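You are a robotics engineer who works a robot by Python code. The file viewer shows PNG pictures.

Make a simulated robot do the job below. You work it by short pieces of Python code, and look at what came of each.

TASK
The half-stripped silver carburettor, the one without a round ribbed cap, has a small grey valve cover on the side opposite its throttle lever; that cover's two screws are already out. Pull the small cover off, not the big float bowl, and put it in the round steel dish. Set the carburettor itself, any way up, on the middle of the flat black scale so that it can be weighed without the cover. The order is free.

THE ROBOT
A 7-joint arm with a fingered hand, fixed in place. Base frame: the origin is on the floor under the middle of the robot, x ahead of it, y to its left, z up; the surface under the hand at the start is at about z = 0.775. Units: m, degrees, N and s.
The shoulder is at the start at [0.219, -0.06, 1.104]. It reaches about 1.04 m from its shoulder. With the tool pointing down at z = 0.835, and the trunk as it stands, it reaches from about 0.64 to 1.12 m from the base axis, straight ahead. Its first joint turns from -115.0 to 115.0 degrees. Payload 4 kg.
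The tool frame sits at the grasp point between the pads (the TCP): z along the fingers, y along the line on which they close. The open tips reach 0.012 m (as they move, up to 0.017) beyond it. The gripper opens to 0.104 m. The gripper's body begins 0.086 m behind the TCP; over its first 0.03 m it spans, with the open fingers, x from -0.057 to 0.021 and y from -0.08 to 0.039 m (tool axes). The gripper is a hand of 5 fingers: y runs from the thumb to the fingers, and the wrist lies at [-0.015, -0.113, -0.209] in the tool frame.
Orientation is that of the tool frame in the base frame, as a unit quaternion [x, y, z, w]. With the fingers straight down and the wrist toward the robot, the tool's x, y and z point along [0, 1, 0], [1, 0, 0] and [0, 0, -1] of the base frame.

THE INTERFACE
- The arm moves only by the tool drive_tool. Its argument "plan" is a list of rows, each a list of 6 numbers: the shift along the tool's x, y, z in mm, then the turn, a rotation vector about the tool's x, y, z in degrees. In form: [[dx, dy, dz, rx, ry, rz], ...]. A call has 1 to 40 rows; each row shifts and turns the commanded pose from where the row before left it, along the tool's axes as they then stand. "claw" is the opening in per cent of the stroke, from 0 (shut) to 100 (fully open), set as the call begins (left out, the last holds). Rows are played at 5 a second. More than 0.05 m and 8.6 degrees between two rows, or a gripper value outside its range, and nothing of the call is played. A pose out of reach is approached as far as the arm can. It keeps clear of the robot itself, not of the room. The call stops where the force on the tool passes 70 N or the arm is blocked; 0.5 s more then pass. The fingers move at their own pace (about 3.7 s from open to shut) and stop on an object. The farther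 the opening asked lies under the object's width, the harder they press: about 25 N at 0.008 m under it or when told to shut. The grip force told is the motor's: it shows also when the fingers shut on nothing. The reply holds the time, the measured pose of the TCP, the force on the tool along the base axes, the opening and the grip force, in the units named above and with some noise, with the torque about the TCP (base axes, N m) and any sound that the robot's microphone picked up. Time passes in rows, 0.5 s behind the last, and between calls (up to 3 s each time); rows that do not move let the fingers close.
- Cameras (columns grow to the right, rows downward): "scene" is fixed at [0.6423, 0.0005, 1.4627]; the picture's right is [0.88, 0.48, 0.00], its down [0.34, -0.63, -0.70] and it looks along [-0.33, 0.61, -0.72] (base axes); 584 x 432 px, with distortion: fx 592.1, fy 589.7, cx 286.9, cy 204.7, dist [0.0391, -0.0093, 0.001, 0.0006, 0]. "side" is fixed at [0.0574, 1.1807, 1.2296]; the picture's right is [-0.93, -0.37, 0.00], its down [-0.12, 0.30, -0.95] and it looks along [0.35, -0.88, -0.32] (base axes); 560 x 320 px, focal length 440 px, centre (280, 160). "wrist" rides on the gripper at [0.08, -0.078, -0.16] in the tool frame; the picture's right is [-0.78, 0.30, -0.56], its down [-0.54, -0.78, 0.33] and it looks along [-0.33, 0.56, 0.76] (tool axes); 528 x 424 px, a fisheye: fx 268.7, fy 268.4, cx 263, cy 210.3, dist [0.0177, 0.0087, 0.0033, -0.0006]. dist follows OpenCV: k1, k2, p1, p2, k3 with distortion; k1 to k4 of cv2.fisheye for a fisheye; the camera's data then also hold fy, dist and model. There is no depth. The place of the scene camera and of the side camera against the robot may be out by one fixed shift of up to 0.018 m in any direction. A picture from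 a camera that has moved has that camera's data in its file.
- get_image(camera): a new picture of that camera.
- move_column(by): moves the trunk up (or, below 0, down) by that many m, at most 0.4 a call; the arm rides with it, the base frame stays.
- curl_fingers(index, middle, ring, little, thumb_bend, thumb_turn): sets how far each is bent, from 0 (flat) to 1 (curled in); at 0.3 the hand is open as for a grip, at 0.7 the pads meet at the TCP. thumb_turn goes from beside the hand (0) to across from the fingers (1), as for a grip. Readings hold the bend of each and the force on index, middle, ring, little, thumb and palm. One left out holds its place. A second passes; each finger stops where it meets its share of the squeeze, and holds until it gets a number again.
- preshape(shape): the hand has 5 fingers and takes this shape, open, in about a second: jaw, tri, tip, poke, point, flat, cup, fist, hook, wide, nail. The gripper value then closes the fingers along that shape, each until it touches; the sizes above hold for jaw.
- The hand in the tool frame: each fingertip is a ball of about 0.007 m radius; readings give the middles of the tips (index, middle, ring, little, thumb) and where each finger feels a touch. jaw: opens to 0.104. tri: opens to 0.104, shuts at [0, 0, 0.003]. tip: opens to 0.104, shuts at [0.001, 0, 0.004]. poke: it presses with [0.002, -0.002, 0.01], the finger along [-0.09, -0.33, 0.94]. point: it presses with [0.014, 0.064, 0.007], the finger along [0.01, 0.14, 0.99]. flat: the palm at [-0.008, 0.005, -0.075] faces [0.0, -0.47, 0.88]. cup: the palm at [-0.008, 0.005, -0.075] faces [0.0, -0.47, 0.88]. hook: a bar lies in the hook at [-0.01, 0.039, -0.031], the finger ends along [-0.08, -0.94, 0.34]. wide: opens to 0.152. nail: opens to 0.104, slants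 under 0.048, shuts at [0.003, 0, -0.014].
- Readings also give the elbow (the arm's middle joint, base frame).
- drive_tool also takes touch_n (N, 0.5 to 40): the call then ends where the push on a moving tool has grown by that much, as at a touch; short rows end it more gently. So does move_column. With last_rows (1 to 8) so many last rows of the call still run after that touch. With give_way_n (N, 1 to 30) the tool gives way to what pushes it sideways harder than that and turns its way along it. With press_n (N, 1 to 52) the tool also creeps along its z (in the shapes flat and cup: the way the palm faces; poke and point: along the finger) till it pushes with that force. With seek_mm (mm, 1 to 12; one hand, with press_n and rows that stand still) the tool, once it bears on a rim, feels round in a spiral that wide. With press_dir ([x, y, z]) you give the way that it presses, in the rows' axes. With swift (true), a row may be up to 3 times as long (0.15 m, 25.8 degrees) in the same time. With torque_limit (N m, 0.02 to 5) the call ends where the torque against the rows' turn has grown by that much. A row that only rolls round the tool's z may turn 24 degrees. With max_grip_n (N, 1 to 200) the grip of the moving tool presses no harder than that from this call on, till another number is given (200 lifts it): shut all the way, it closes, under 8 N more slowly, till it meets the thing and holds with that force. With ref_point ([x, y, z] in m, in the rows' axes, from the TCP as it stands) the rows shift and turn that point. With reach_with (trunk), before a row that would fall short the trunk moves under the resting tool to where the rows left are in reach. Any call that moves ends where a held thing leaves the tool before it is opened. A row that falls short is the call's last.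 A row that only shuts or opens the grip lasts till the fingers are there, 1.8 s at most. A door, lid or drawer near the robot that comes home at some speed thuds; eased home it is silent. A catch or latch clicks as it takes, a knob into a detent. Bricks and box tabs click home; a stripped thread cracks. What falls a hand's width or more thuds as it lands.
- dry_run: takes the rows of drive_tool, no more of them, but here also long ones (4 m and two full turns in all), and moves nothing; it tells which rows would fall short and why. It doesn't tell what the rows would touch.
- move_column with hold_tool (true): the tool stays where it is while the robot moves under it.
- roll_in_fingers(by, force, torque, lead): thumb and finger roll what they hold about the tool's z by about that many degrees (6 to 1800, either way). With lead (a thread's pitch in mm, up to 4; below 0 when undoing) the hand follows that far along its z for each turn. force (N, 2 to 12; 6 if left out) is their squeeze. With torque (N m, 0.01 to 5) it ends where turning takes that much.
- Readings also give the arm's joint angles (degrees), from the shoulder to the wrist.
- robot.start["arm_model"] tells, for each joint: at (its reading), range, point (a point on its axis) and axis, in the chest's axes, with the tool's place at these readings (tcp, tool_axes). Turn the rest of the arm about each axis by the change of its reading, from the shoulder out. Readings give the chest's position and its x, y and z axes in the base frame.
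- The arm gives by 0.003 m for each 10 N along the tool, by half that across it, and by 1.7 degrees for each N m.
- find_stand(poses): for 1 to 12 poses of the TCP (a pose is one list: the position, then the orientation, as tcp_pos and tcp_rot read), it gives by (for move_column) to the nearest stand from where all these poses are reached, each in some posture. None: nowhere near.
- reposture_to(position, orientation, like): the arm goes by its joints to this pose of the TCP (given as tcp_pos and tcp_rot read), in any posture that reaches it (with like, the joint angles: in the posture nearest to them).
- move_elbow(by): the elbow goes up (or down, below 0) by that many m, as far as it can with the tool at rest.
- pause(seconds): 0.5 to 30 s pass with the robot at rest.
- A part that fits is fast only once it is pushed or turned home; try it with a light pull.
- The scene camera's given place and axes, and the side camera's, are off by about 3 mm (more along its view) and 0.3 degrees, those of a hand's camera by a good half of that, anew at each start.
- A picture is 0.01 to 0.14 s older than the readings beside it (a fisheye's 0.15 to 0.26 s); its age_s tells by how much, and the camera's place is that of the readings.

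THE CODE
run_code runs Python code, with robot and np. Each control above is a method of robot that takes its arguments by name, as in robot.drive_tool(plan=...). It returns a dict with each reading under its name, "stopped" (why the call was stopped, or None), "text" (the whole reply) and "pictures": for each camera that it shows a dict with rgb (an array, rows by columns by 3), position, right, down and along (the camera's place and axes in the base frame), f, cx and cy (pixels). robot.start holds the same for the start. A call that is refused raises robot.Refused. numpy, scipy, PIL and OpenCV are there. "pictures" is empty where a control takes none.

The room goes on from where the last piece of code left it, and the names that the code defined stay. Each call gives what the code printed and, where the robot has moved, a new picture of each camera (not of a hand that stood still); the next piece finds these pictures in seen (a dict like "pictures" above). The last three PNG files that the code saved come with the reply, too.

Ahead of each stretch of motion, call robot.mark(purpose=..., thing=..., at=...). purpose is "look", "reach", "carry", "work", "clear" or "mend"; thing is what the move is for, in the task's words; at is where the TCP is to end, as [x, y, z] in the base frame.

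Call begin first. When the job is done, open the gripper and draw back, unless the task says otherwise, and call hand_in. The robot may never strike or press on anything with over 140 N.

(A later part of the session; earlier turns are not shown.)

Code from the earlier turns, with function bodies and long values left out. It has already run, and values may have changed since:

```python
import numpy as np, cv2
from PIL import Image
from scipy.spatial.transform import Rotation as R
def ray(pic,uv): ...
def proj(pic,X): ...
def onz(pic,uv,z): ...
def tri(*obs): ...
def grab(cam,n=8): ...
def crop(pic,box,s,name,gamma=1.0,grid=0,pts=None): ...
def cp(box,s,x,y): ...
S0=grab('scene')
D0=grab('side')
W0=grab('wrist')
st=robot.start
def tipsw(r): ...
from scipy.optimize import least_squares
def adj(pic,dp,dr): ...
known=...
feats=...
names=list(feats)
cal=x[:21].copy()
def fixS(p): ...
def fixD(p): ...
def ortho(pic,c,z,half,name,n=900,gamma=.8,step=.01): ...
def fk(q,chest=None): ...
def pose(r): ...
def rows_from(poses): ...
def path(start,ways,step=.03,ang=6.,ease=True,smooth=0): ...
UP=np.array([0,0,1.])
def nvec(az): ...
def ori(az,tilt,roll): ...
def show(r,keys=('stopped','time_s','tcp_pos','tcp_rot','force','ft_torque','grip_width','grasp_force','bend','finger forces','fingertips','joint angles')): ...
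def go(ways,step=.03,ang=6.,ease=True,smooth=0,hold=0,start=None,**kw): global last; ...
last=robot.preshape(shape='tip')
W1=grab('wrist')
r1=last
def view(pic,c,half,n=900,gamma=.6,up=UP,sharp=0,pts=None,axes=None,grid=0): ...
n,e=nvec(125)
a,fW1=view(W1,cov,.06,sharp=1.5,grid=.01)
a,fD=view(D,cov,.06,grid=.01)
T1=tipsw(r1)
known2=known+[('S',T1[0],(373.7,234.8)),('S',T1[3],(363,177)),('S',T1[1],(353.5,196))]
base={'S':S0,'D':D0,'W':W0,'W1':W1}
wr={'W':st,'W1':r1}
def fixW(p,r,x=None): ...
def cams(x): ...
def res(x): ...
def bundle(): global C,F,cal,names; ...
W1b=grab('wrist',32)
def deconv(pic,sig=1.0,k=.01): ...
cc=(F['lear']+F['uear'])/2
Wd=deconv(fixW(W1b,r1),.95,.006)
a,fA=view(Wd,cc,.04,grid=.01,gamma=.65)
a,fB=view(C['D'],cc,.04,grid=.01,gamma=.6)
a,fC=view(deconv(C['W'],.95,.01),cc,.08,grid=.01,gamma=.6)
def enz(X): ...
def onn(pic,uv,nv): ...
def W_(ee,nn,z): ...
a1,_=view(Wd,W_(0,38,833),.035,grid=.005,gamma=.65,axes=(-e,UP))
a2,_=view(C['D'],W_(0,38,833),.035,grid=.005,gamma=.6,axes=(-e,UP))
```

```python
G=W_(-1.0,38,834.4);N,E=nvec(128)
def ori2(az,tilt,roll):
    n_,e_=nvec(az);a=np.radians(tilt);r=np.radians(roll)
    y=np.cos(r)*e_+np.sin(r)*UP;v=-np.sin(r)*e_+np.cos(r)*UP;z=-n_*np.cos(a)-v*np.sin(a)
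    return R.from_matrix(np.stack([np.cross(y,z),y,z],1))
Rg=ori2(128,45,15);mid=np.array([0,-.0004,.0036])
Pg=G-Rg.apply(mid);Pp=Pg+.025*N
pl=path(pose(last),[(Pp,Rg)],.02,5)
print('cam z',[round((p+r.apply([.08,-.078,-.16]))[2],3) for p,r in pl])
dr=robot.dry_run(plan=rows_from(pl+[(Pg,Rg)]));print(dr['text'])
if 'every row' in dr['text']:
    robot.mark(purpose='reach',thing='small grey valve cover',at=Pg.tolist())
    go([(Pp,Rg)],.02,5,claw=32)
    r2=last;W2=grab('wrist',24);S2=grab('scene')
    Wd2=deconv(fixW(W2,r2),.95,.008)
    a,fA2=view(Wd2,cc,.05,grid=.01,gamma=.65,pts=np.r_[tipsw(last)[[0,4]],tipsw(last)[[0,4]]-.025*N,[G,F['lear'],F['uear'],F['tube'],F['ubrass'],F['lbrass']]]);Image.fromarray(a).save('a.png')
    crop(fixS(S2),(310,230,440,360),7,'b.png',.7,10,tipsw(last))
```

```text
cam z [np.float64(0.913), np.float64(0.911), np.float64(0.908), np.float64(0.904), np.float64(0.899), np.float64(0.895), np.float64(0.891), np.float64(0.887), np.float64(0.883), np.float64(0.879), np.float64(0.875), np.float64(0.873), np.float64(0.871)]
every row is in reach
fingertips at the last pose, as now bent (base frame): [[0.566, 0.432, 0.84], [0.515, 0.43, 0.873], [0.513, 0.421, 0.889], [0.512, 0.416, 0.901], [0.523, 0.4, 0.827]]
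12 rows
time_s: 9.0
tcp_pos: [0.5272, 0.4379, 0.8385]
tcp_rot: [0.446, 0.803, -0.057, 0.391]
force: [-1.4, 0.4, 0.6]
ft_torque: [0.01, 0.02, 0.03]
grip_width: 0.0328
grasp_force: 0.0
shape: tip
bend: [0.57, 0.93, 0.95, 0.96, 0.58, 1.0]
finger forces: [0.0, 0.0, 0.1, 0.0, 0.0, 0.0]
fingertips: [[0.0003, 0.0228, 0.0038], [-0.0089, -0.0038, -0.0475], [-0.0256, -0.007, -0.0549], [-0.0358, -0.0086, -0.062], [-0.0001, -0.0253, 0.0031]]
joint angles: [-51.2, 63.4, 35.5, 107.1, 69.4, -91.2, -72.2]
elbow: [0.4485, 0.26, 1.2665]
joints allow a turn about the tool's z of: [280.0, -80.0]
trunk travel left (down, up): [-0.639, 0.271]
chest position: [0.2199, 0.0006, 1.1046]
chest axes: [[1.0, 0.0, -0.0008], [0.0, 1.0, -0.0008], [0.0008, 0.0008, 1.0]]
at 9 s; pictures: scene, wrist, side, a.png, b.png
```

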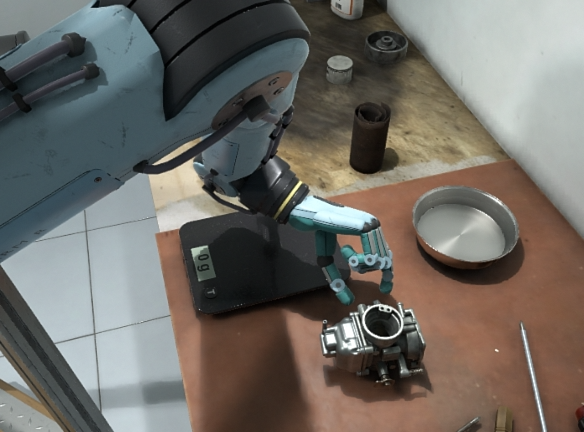

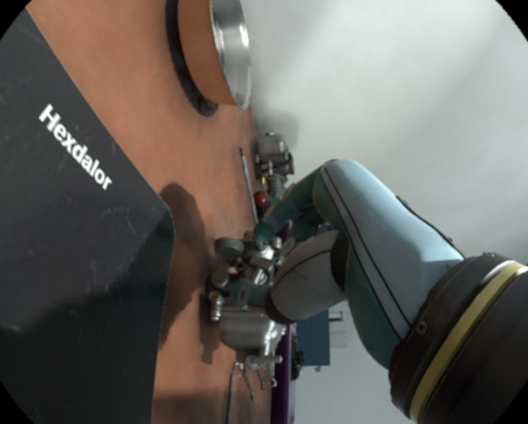

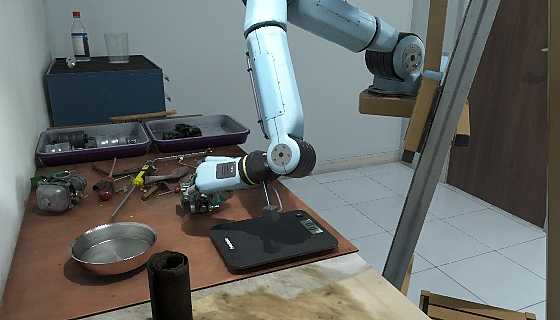

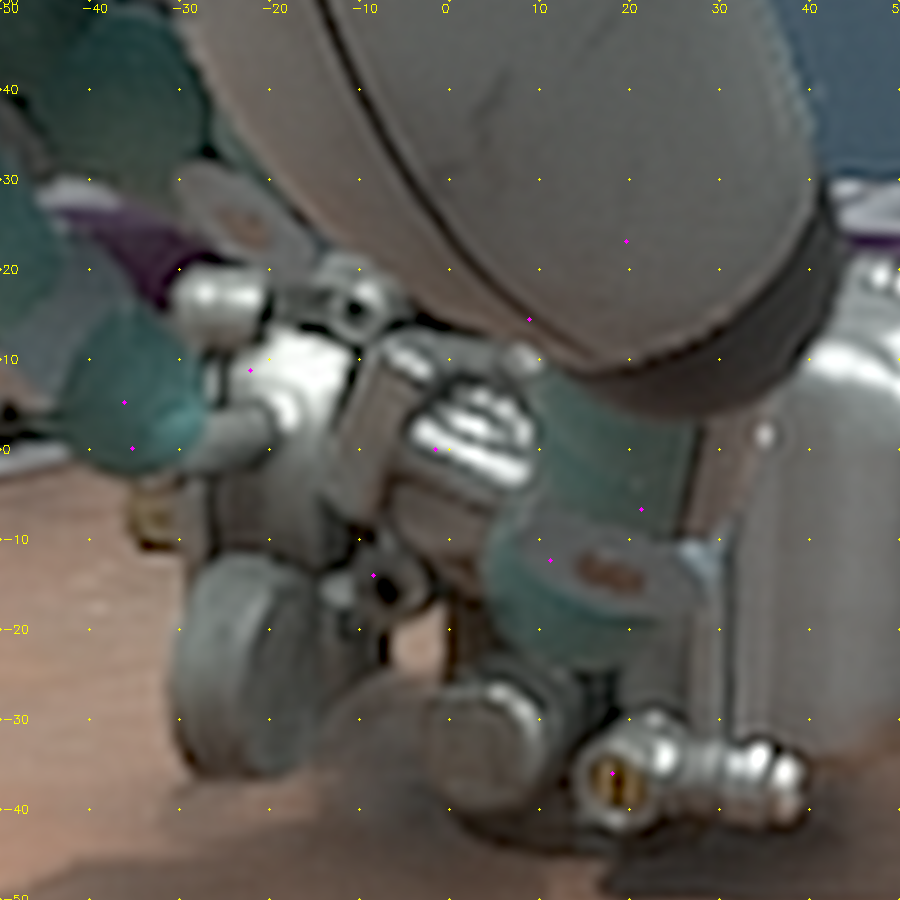

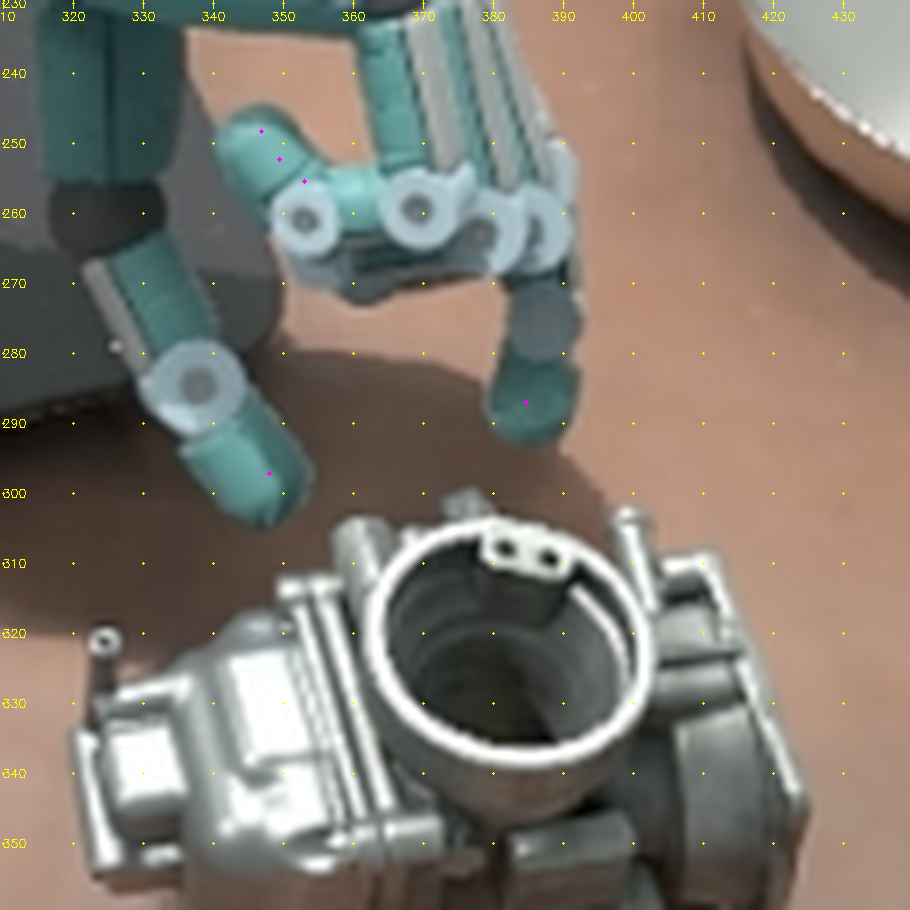

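```python
base['W2']=W2;wr['W2']=r2;T2=tipsw(r2)
feats['lear']['W2']=fA2(385,588);feats['lbrass']['W2']=fA2(617,780);feats['plug']['W2']=fA2(475,755);feats['logo']['W2']=(78,149.5)
feats['lear']['W1']=fA(353,606)
feats['boss']={'W1':fA(300,253),'W2':fA2(355,307)}
feats['btl']={'W1':fA(345,350),'W2':fA2(372,358),'S':(377.3,299.6)}
feats['btr']={'W1':fA(410,380),'W2':fA2(415,387),'S':(372.7,301.2)}
feats['bbl']={'W1':fA(262,490),'W2':fA2(325,487),'D':fB(315,510)}
feats['ribR']['W2']=fA2(517,472)
feats['ribL']={'W1':fA(412,425),'W2':fA2(427,430),'D':fB(470,425)}
del feats['logo']['W2']
known2+= [('S',T2[0],(385.3,287.3)),('W2',T2[0],fA2(130,403)),('W1',T1[0],(264.3,228.5))]
bundle()
print('G',enz(G),'tips at goal',enz(T2[0]-.025*N),enz(T2[4]-.025*N))
Wd2=deconv(fixW(W2,r2),.95,.008);Wd=deconv(fixW(W1b,r1),.95,.006)
a1,_=view(Wd2,W_(0,38,833),.03,grid=.005,gamma=.6,axes=(-e,UP));Image.fromarray(a1).save('a.png')
a1,_=view(Wd,W_(0,38,833),.03,grid=.005,gamma=.6,axes=(-e,UP));Image.fromarray(a1).save('b.png')
```

```text
[[ 0.0042 -0.0052 -0.0096]
 [ 0.0027 -0.0007 -0.0007]
 [ 0.0009 -0.0039  0.0005]
 [-0.002   0.0003  0.0001]
 [ 0.0031  0.0025 -0.0003]
 [ 0.0008 -0.     -0.0003]
 [-0.0052 -0.0002  0.0005]] 20.895303976044882
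bore [0.566  0.3861 0.8635] e,n mm [0. 0.] {'S': [-0.0, -0.0], 'D': [-0.1, 0.2], 'W': [0.0, -0.9], 'W1': [-0.2, 0.1]}
drain [0.5042 0.3615 0.8509] e,n mm [-64.8  15.3] {'S': [0.1, -0.0], 'D': [0.2, 0.0]}
logo [0.4223 0.5241 0.7978] e,n mm [-38.5 195.4] {'S': [0.2, -0.1], 'D': [0.1, 0.2], 'W': [-0.0, 0.4], 'W1': [0.0, 0.1]}
disp [0.2988 0.3989 0.7972] e,n mm [-211.5  163.8] {'S': [-0.2, -0.0], 'D': [-0.4, 0.1]}
tare [0.3388 0.3598 0.8005] e,n mm [-201.2  108.8] {'S': [0.2, 0.0], 'D': [0.4, -0.1]}
mat1 [0.1937 0.425  0.7783] e,n mm [-282.7  245.4] {'S': [0.5, -0.0], 'D': [-0.1, -0.2], 'W': [-0.0, 2.6]}
mat2 [0.628  0.8552 0.778 ] e,n mm [319.9 348.7] {'S': [-0.1, 0.2], 'W': [-0.0, -0.5]}
piston [0.2583 0.9405 0.8112] e,n mm [ 66.  630.7] {'S': [0.1, -0.1], 'W': [0.0, 0.2]}
cap [0.0342 0.743  0.7874] e,n mm [-230.9  597.4] {'S': [-0.1, 0.0], 'W': [-0.0, -0.1]}
speck [0.6975 0.4706 0.7817] e,n mm [156.2  -6.2] {'S': [0.2, -0.1], 'D': [0.2, -0.4], 'W': [0.4, 0.2], 'W1': [-0.2, -0.5]}
sd [0.7139 0.5207 0.7902] e,n mm [198.4  25.4] {'S': [-0.1, 0.0], 'D': [-0.5, -0.3], 'W': [-0.1, 0.5]}
tube [0.5701 0.4421 0.8309] e,n mm [35.5 43.6] {'W1': [0.1, -0.2], 'D': [0.4, -0.2], 'S': [0.1, 0.1]}
lbrass [0.537  0.3981 0.7955] e,n mm [-16.9  26.4] {'W1': [0.2, -0.2], 'D': [0.0, -0.0], 'W2': [0.0, 0.2]}
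ubrass [0.5343 0.3986 0.8555] e,n mm [-18.8  28.5] {'W1': [-0.1, 0.0], 'D': [0.5, 0.0], 'S': [0.3, -0.1]}
plug [0.5479 0.4106 0.7973] e,n mm [-0.7 30.4] {'W1': [-0.3, -0.1], 'D': [-0.1, 0.4], 'W2': [0.4, -0.0]}
lear [0.5543 0.4189 0.8164] e,n mm [ 9.3 33.6] {'W1': [-0.3, -0.1], 'D': [-0.1, 0.0], 'W2': [0.2, -0.1]}
uear [0.5437 0.4051 0.8465] e,n mm [-7.3 28.3] {'W1': [0.0, 0.1], 'D': [-0.0, 0.2]}
ribR [0.5375 0.4111 0.8319] e,n mm [-9.  36.9] {'W1': [0.0, -0.1], 'D': [0.1, -0.3], 'W2': [-0.0, 0.0]}
boss [0.5679 0.4163 0.8467] e,n mm [18.9 23.7] {'W1': [-0.0, 0.3], 'W2': [-0.1, -0.2]}
btl [0.5456 0.4246 0.8439] e,n mm [ 5.4 43.3] {'W1': [0.3, 0.4], 'W2': [-0.2, -0.3], 'S': [-0.5, 0.3]}
btr [0.5411 0.4215 0.8414] e,n mm [-0.1 43.3] {'W1': [0.4, -0.2], 'W2': [0.1, 0.0], 'S': [-0.5, 0.3]}
bbl [0.5546 0.4266 0.8287] e,n mm [13.9 39.7] {'W1': [-1.0, 0.8], 'W2': [0.1, -0.6], 'D': [-0.3, 0.4]}
ribL [0.5428 0.4193 0.8365] e,n mm [ 0.1 40.6] {'W1': [-0.3, 0.2], 'W2': [0.2, -0.1], 'D': [-0.2, 0.6]}
S [-0.7  0.2]
S [-0.7 -0.7]
S [-0.9  0.1]
S [0.3 0.6]
D [ 0.7 -0.5]
D [-0.2 -0.2]
S [0.4 0.8]
S [ 0.3 -0.5]
S [ 1.2 -1.5]
S [-0.3 -0.6]
W2 [0.9 1. ]
W1 [-0.2  0. ]
G [ -0.9  37.4 834.4] tips at goal [ 22.1  38.5 841.5] [-24.5  36.2 829.9]
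at 9 s; pictures: a.png, b.png
```

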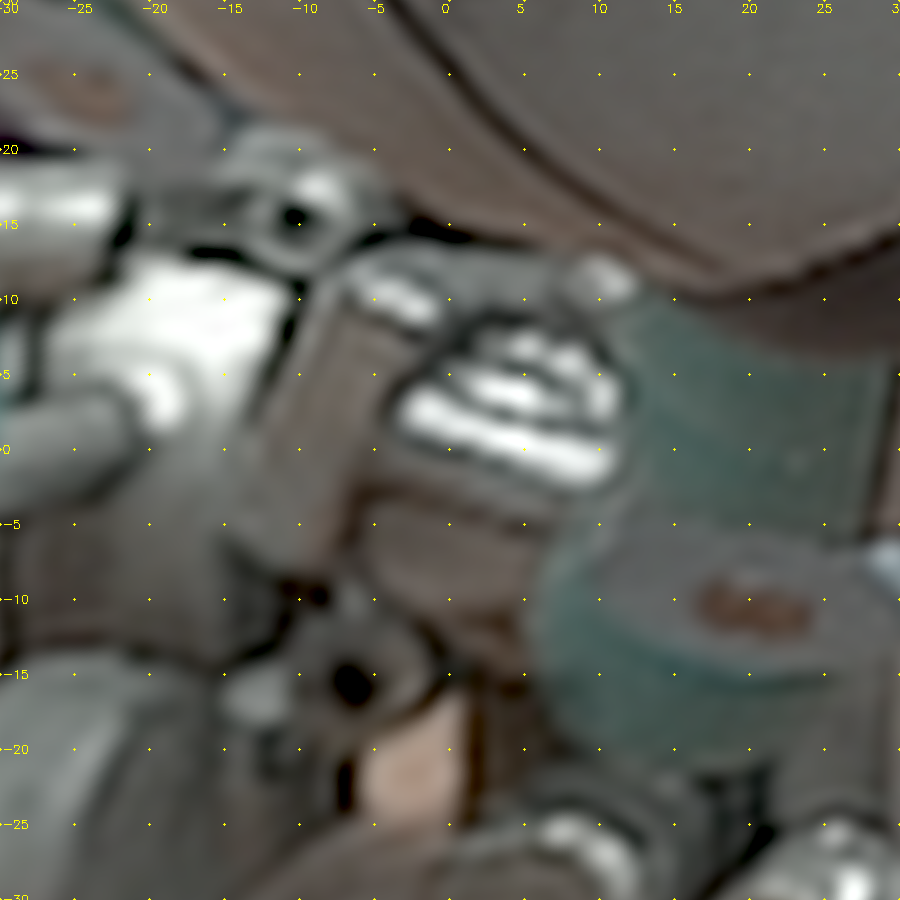

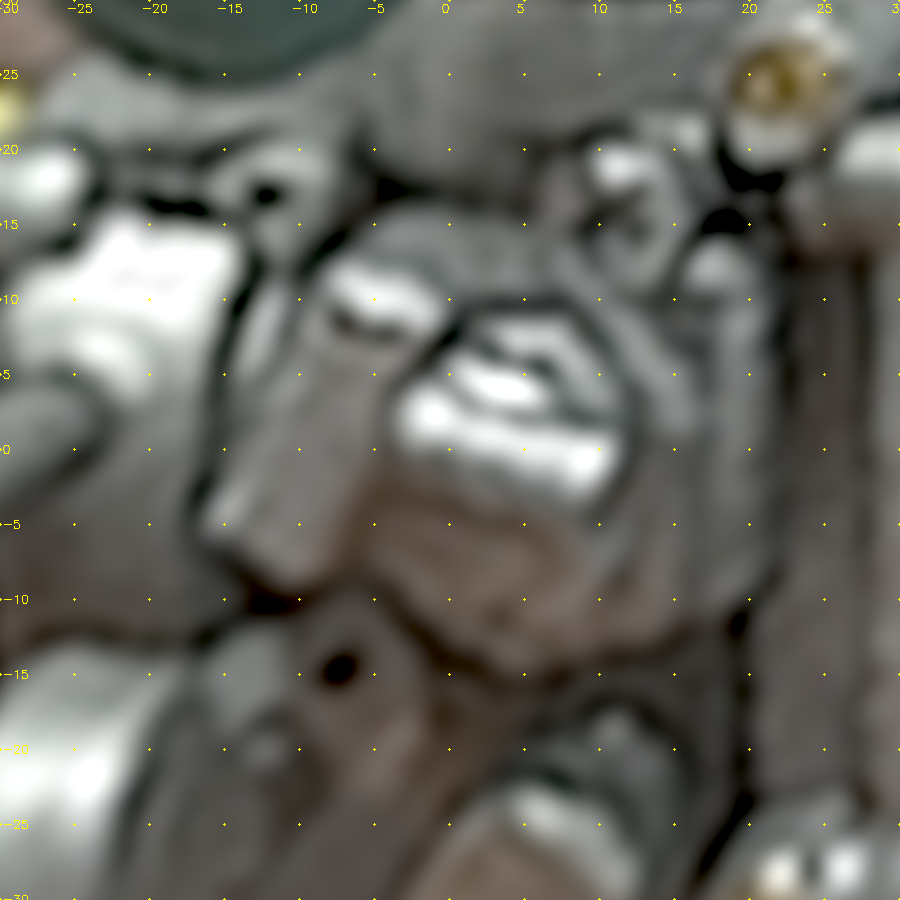

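```python
G=W_(0,36.7,832.2);mid=np.array([0,-.001,.0036]);Pg=G-Rg.apply(mid);print(Pg)
robot.mark(purpose='reach',thing='small grey valve cover',at=Pg.tolist())
go([(Pg,Rg)],.006,5)
def look(tag=''):
    global Wn,Sn
    Wn=deconv(fixW(grab('wrist',12),last),.95,.012);Sn=fixS(grab('scene',4))
    a,_=view(Wn,pose(last)[0],.06,grid=.01,gamma=.65,pts=tipsw(last)[[0,4]]);Image.fromarray(a).save('a.png')
    crop(Sn,(300,250,440,400),6,'b.png',.7,10,[F['bore'],F['drain'],F['tube']])
look();print([enz(t) for t in tipsw(last)[[0,4]]])
```

```text
[0.5436 0.4183 0.8349]
6 rows
time_s: 10.7
tcp_pos: [0.544, 0.4169, 0.834]
tcp_rot: [0.446, 0.801, -0.06, 0.395]
force: [0.2, 0.1, 0.9]
ft_torque: [0.02, -0.02, 0.01]
grip_width: 0.0328
grasp_force: 0.0
shape: tip
bend: [0.57, 0.93, 0.95, 0.96, 0.58, 1.0]
finger forces: [0.1, 0.1, 0.1, 0.1, 0.1, 0.0]
fingertips: [[0.0003, 0.0228, 0.0038], [-0.0089, -0.0038, -0.0475], [-0.0256, -0.007, -0.0549], [-0.0358, -0.0086, -0.062], [-0.0001, -0.0253, 0.0031]]
joint angles: [-48.8, 63.2, 35.0, 109.6, 67.4, -90.9, -71.3]
elbow: [0.4599, 0.2535, 1.2624]
joints allow a turn about the tool's z of: [280.0, -80.0]
trunk travel left (down, up): [-0.639, 0.271]
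chest position: [0.2199, 0.0006, 1.1048]
chest axes: [[1.0, 0.0, -0.0008], [0.0, 1.0, -0.0008], [0.0008, 0.0008, 1.0]]
[array([ 22.6,  36.6, 837. ]), array([-24.1,  34.4, 825.5])]
at 11 s; pictures: scene, wrist, side, a.png, b.png
```

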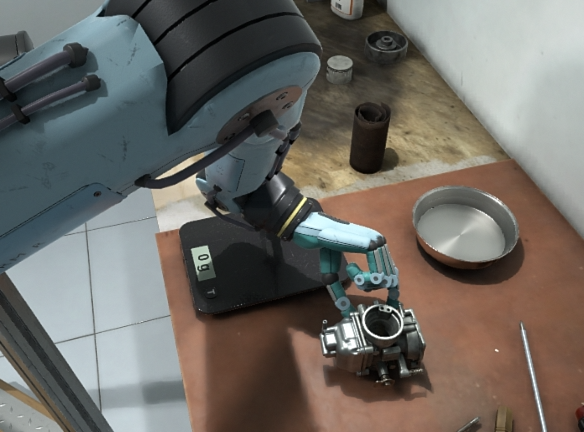

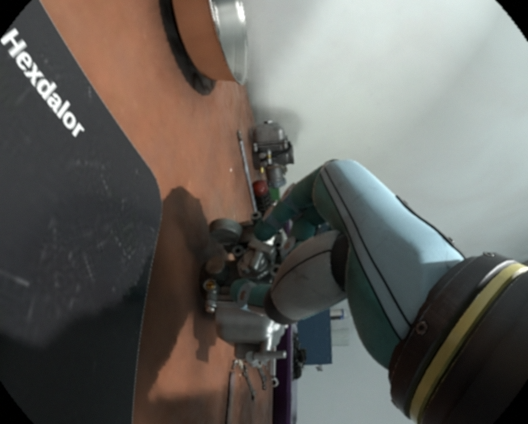

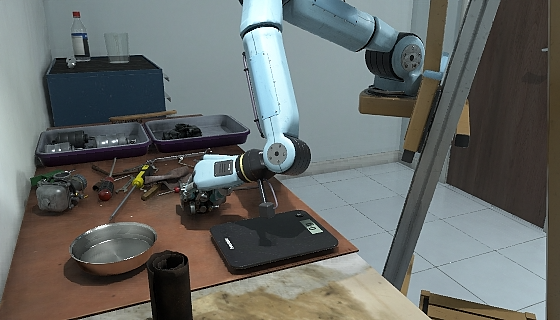

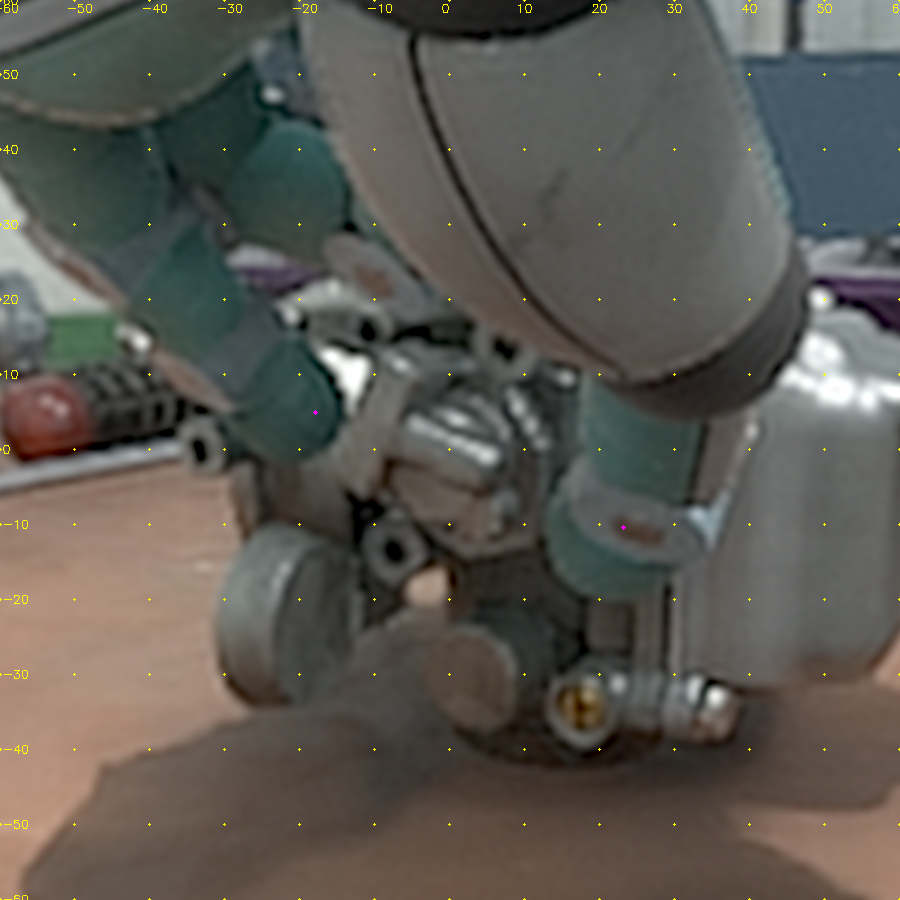

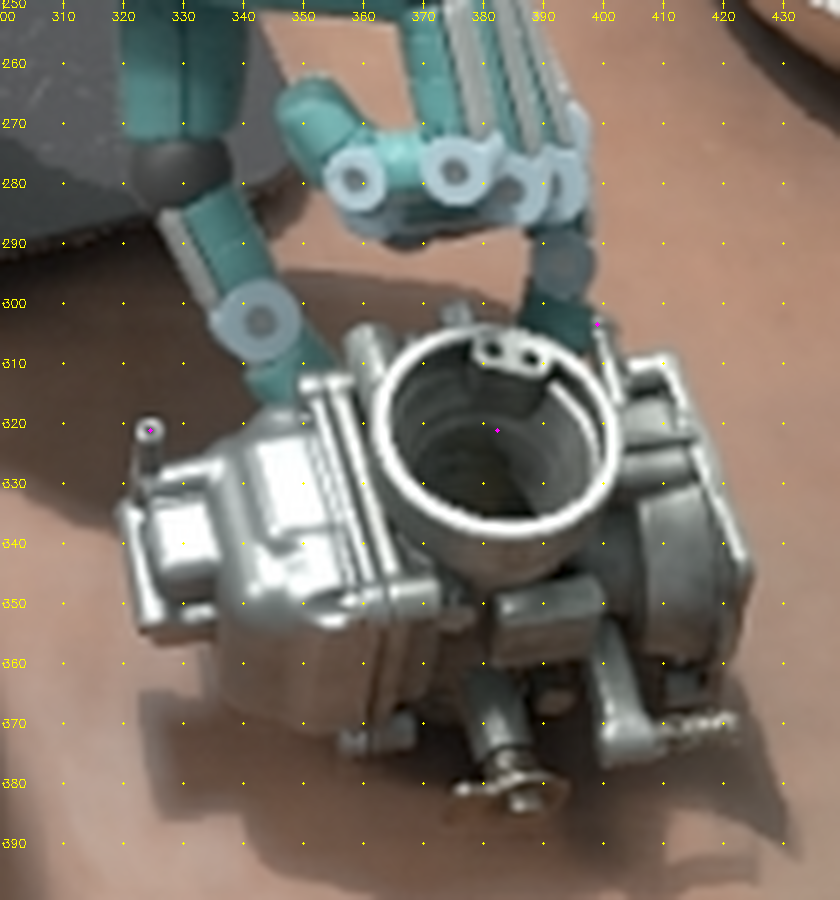

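```python
r3=last;W3=Wn;S3=Sn
robot.mark(purpose='work',thing='small grey valve cover',at=Pg.tolist())
d=pose(last)[1].inv().apply(.0006*N+.0006*UP+.0005*E)*1000
last=robot.drive_tool(plan=[[*map(float,d),0,0,0]]+[[0]*6]*4,claw=0,max_grip_n=15);show(last)
look();print([enz(t) for t in tipsw(last)[[0,4]]])
```

```text
time_s: 12.4
tcp_pos: [0.5435, 0.4184, 0.8335]
tcp_rot: [0.446, 0.801, -0.061, 0.396]
force: [-0.3, -0.6, 0.3]
mean force: [-0.06, -0.16, 0.24]
ft_torque: [0.02, -0.01, -0.04]
grip_width: 0.0198
grasp_force: 15.2
shape: tip
bend: [0.63, 0.99, 1.0, 1.0, 0.63, 1.0]
finger forces: [12.5, 0.0, 0.0, 0.1, 14.6, 0.1]
fingertips: [[0.0001, 0.0155, 0.0029], [-0.0088, -0.0032, -0.0556], [-0.0243, -0.0072, -0.0626], [-0.0363, -0.0065, -0.0692], [0.0006, -0.0165, 0.0031]]
touch: [[0.0009, 0.0119, 0.0039], -, -, -, [-0.0001, -0.0122, 0.0027]]
joint angles: [-48.9, 63.1, 35.0, 109.5, 67.6, -91.0, -71.4]
elbow: [0.46, 0.2499, 1.2654]
joints allow a turn about the tool's z of: [280.0, -80.0]
trunk travel left (down, up): [-0.639, 0.271]
chest position: [0.2199, 0.0005, 1.1048]
chest axes: [[1.0, 0.0, -0.0008], [0.0, 1.0, -0.0008], [0.0008, 0.0008, 1.0]]
[array([ 15.7,  38.2, 835.4]), array([-15.1,  36.8, 826.8])]
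at 12 s; pictures: scene, wrist, side, a.png, b.png
```

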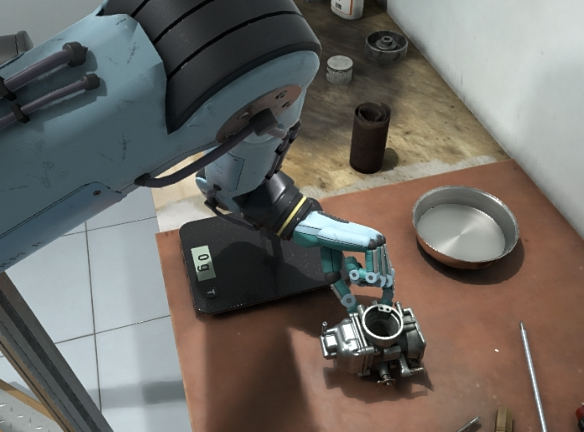

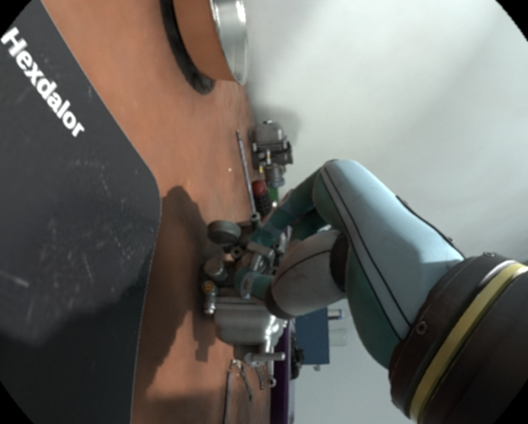

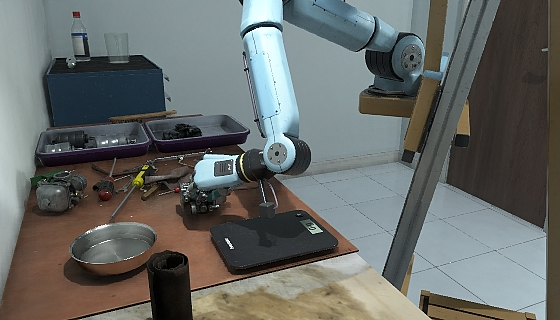

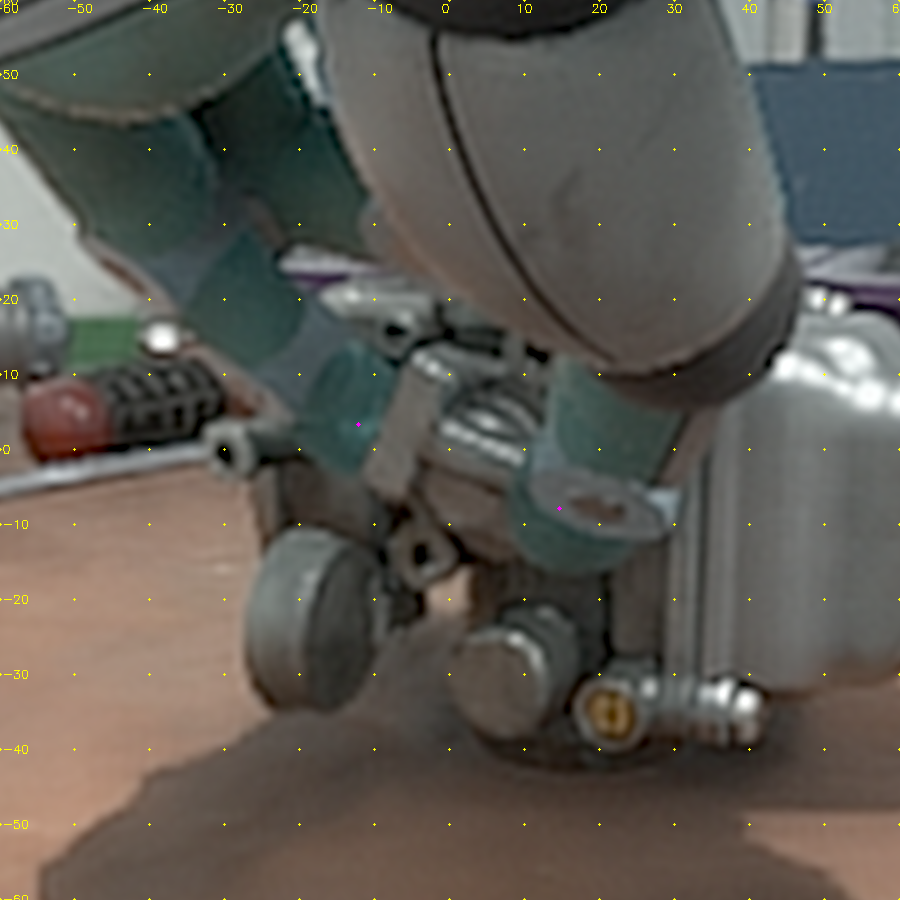

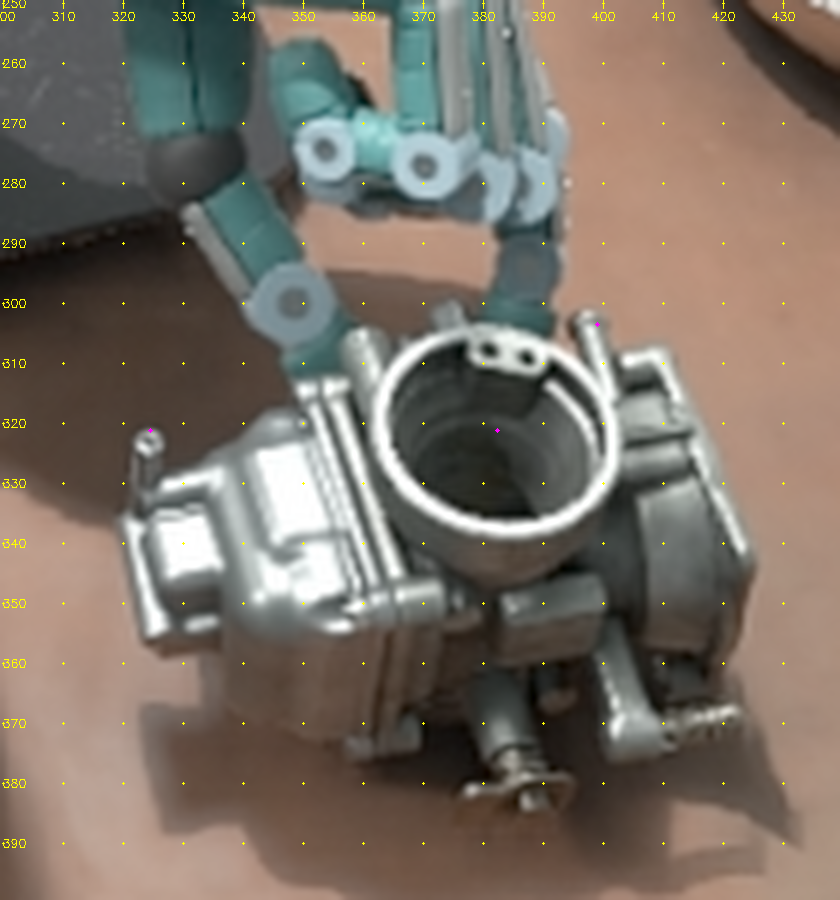

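```python
r4=last;W4=Wn;S4=Sn
N,E=nvec(129.5)
p,q=pose(last)
robot.mark(purpose='work',thing='small grey valve cover',at=(p+.009*N).tolist())
go([(p+.009*N,q)],.002,5,hold=3)
look();print([enz(t) for t in tipsw(last)[[0,4]]])
```

```text
9 rows
time_s: 14.3
tcp_pos: [0.5388, 0.4257, 0.8329]
tcp_rot: [0.446, 0.801, -0.061, 0.396]
force: [0.5, -0.1, 0.8]
mean force: [0.83, -0.44, 0.05]
ft_torque: [0.01, -0.01, 0.0]
grip_width: 0.0193
grasp_force: 6.7
shape: tip
bend: [0.62, 1.0, 1.0, 1.0, 0.63, 1.0]
finger forces: [4.9, 0.0, 0.1, 0.1, 5.9, 0.0]
fingertips: [[0.0, 0.016, 0.0034], [-0.0087, -0.0028, -0.0589], [-0.0251, -0.0041, -0.0657], [-0.0375, -0.0057, -0.0698], [-0.0001, -0.0174, 0.0035]]
touch: [[0.0003, 0.0117, 0.0053], -, -, -, [-0.0016, -0.0119, 0.0028]]
joint angles: [-49.6, 63.4, 35.2, 108.6, 68.0, -91.3, -71.8]
elbow: [0.4569, 0.2552, 1.2681]
joints allow a turn about the tool's z of: [280.0, -80.0]
trunk travel left (down, up): [-0.639, 0.271]
chest position: [0.2199, 0.0006, 1.1048]
chest axes: [[1.0, 0.0, -0.0008], [0.0, 1.0, -0.0008], [0.0008, 0.0008, 1.0]]
[array([ 16.6,  46.5, 834.7]), array([-15.6,  44.7, 826.2])]
at 14 s; pictures: scene, wrist, side, a.png, b.png
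```

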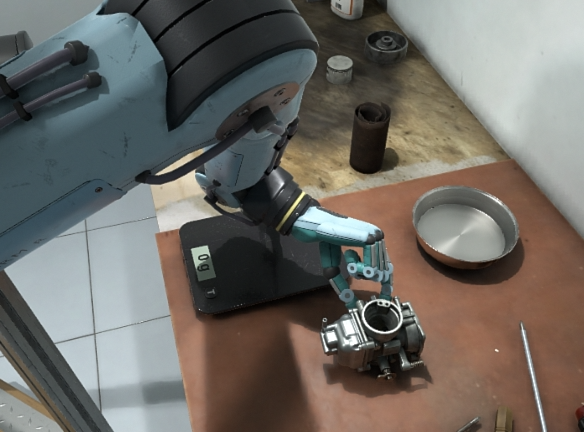

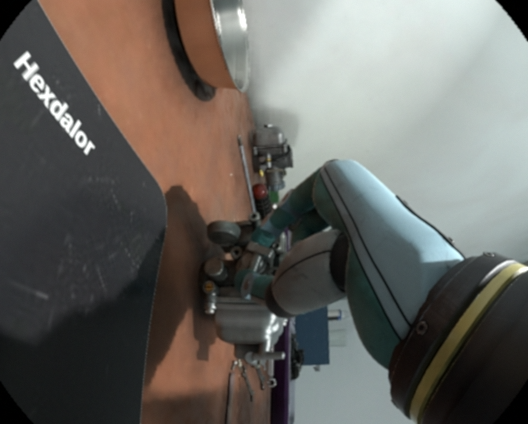

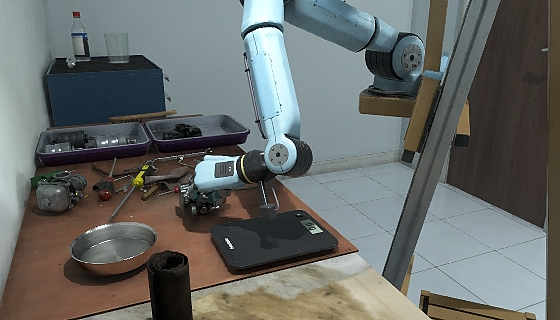

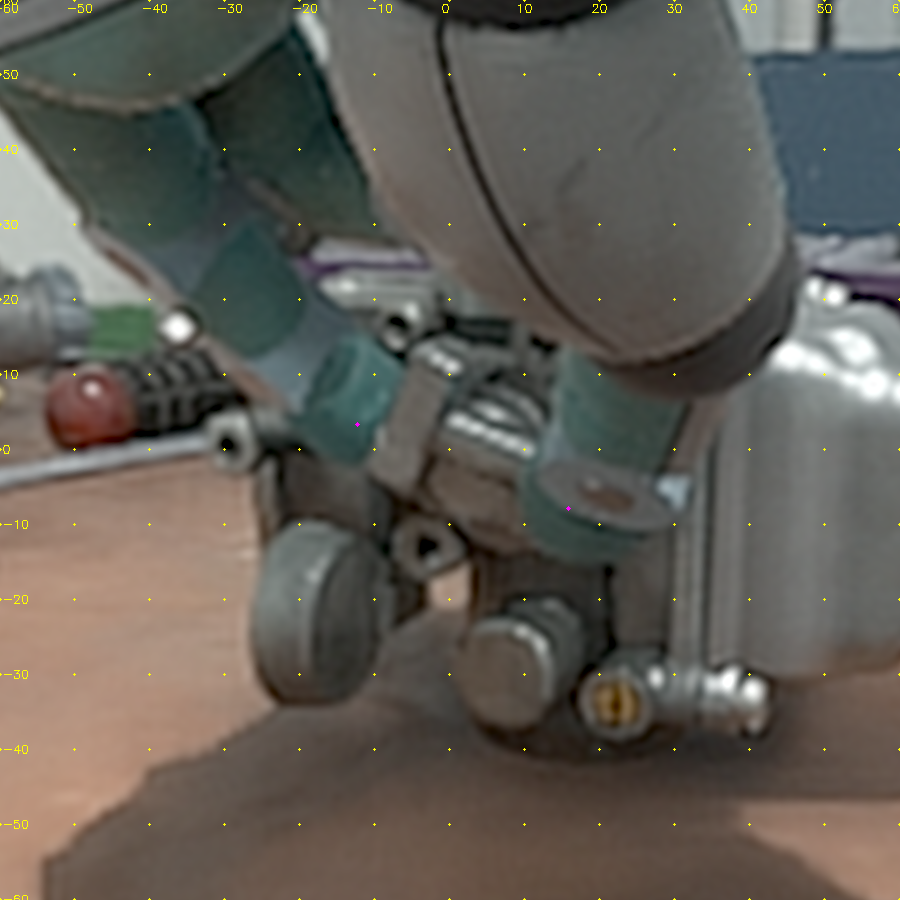

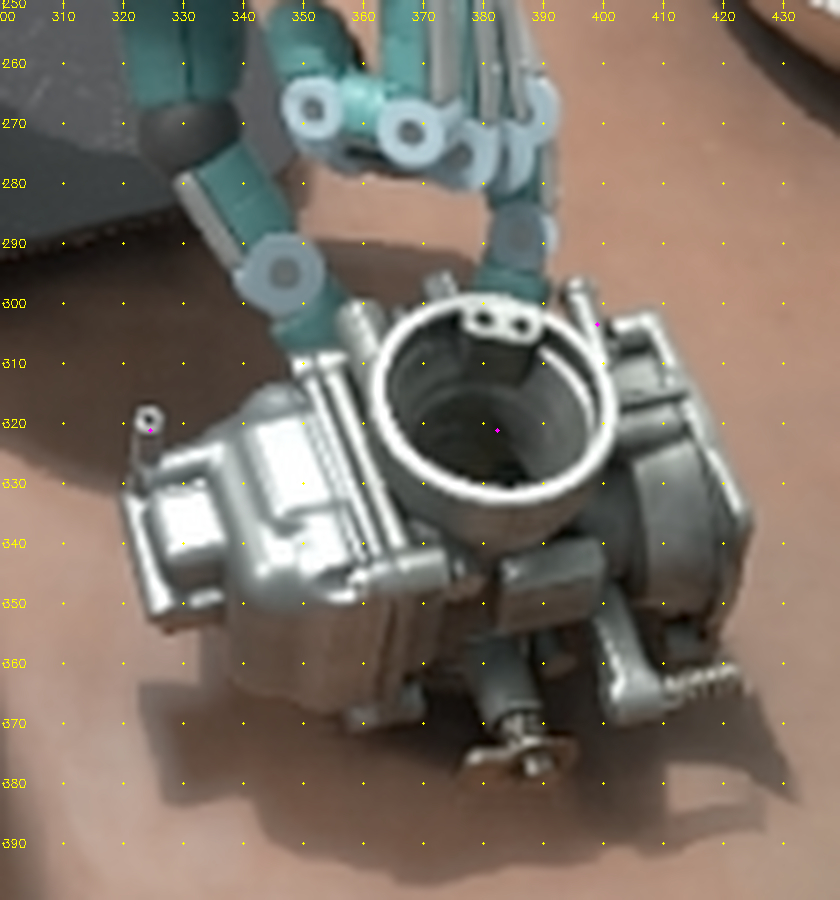

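```python
r5=last;W5=Wn;S5=Sn
robot.mark(purpose='work',thing='small grey valve cover',at=list(last['tcp_pos']))
last=robot.curl_fingers(ring=.80);show(last)
look();print([enz(t) for t in tipsw(last)])
print('bore now',enz(onz(Sn,(381.6,315.6),F['bore'][2])))
```

```text
time_s: 15.2
tcp_pos: [0.5388, 0.4257, 0.8329]
tcp_rot: [0.446, 0.801, -0.061, 0.396]
force: [1.2, -1.1, -0.3]
mean force: [0.52, -0.67, -0.13]
ft_torque: [0.03, -0.01, 0.01]
grip_width: 0.0184
grasp_force: 5.1
shape: fingers
bend: [0.62, 1.0, 0.96, 1.0, 0.63, 1.0]
finger forces: [4.9, 0.1, 0.1, 0.0, 5.9, 0.1]
fingertips: [[0.0, 0.016, 0.0034], [-0.0087, -0.0028, -0.0589], [-0.0257, -0.0044, -0.0572], [-0.0375, -0.0057, -0.0698], [-0.0001, -0.0174, 0.0035]]
touch: [[0.0004, 0.0117, 0.0054], -, -, -, [-0.001, -0.0126, 0.0035]]
joint angles: [-49.6, 63.4, 35.2, 108.6, 68.0, -91.3, -71.8]
elbow: [0.4569, 0.2552, 1.2681]
trunk travel left (down, up): [-0.639, 0.271]
chest position: [0.2199, 0.0006, 1.1048]
chest axes: [[1.0, 0.0, -0.0008], [0.0, 1.0, -0.0008], [0.0008, 0.0008, 1.0]]
[array([ 16.6,  46.5, 834.7]), array([-16.2,  83. , 878.2]), array([-19.9,  69.7, 888.3]), array([-25.6,  70.1, 904.7]), array([-15.6,  44.7, 826.2])]
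bore now [  0.9   7.6 863.5]
at 15 s; pictures: scene, wrist, side, a.png, b.png
```

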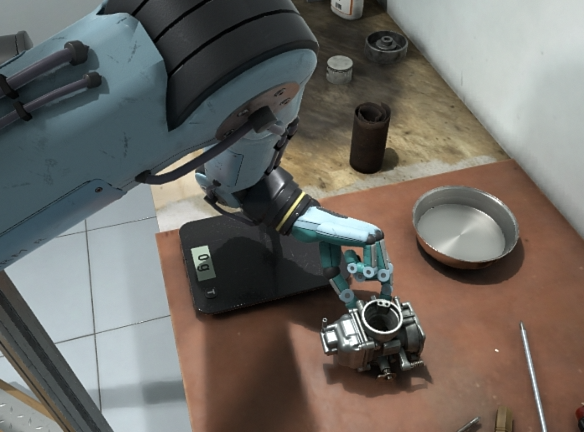

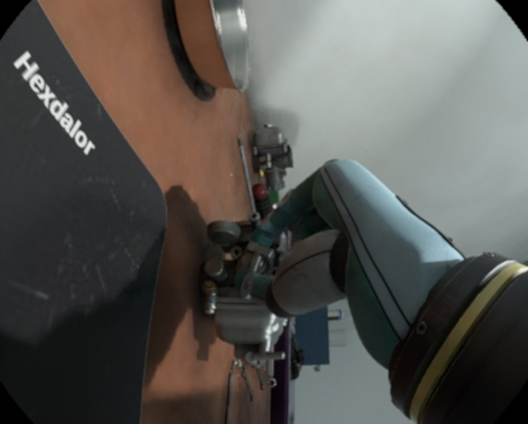

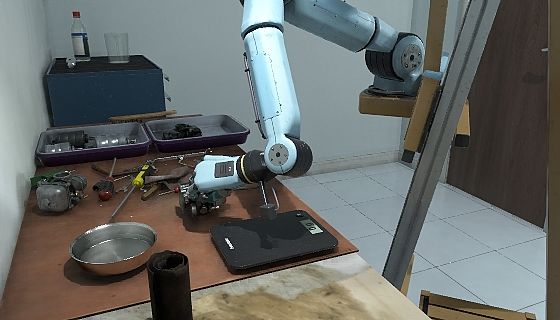

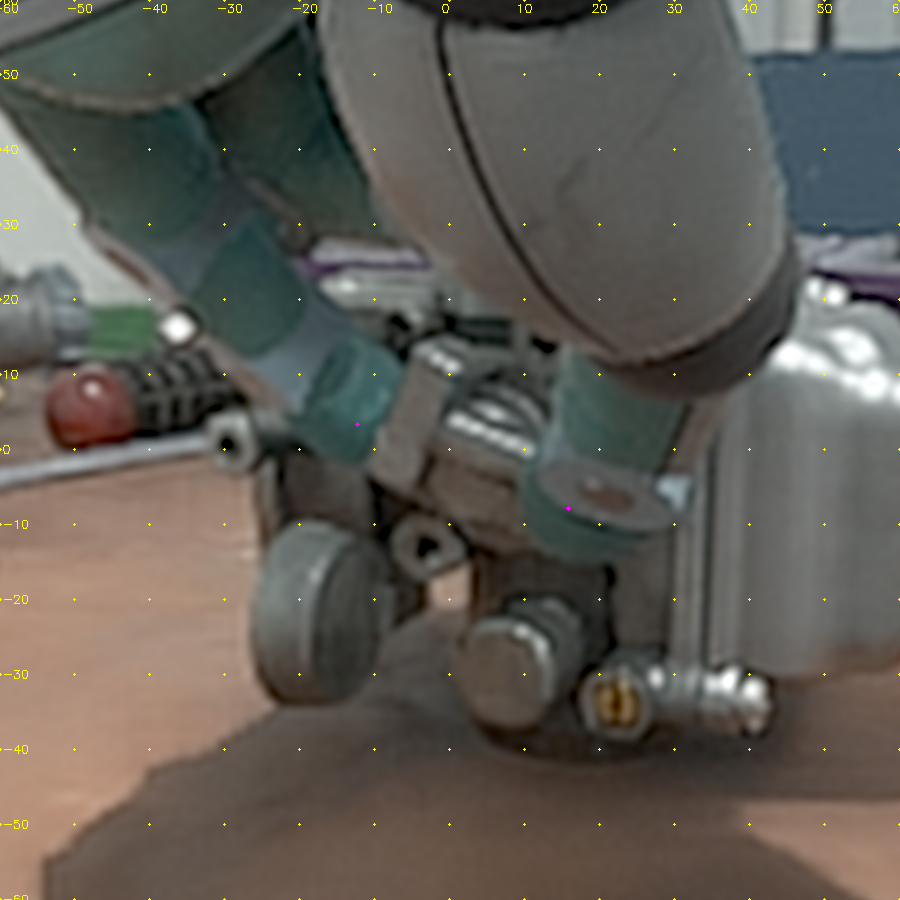

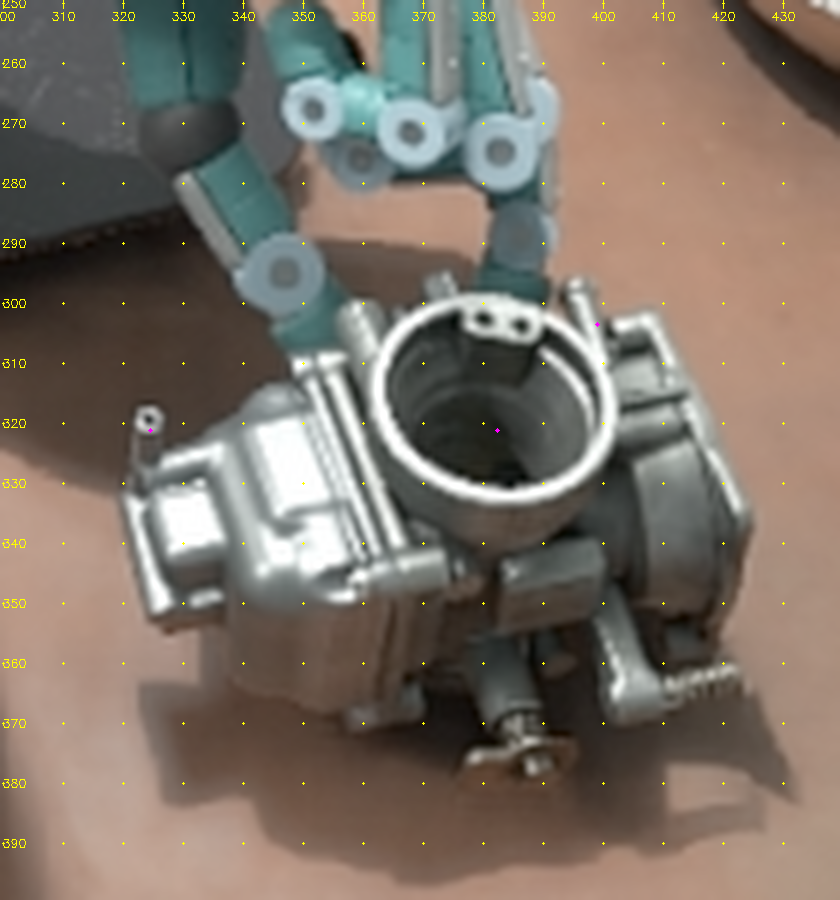

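```python
last=robot.pause(seconds=1.2);show(last)
look();print([enz(t) for t in tipsw(last)])
```

```text
time_s: 16.4
tcp_pos: [0.5388, 0.4257, 0.8329]
tcp_rot: [0.446, 0.801, -0.061, 0.396]
force: [0.1, -0.2, 0.7]
mean force: [0.18, -0.42, 0.0]
ft_torque: [0.05, 0.01, 0.02]
grip_width: 0.0184
grasp_force: 5.4
shape: fingers
bend: [0.62, 1.0, 0.95, 1.0, 0.63, 1.0]
finger forces: [5.1, 0.0, 0.0, 0.0, 6.0, 0.1]
fingertips: [[0.0, 0.016, 0.0034], [-0.0087, -0.0028, -0.0589], [-0.0246, -0.0048, -0.0563], [-0.0375, -0.0057, -0.0698], [-0.0001, -0.0174, 0.0035]]
touch: [[0.0, 0.0119, 0.0057], -, -, -, [-0.0008, -0.0119, 0.003]]
joint angles: [-49.6, 63.4, 35.2, 108.6, 68.0, -91.3, -71.8]
elbow: [0.4569, 0.2552, 1.2681]
trunk travel left (down, up): [-0.639, 0.271]
chest position: [0.2199, 0.0006, 1.1048]
chest axes: [[1.0, 0.0, -0.0008], [0.0, 1.0, -0.0008], [0.0008, 0.0008, 1.0]]
[array([ 16.6,  46.5, 834.7]), array([-16.2,  83. , 878.2]), array([-19.9,  69.8, 886.8]), array([-25.6,  70.1, 904.7]), array([-15.6,  44.7, 826.2])]
at 16 s; pictures: scene, wrist, side, a.png, b.png
```

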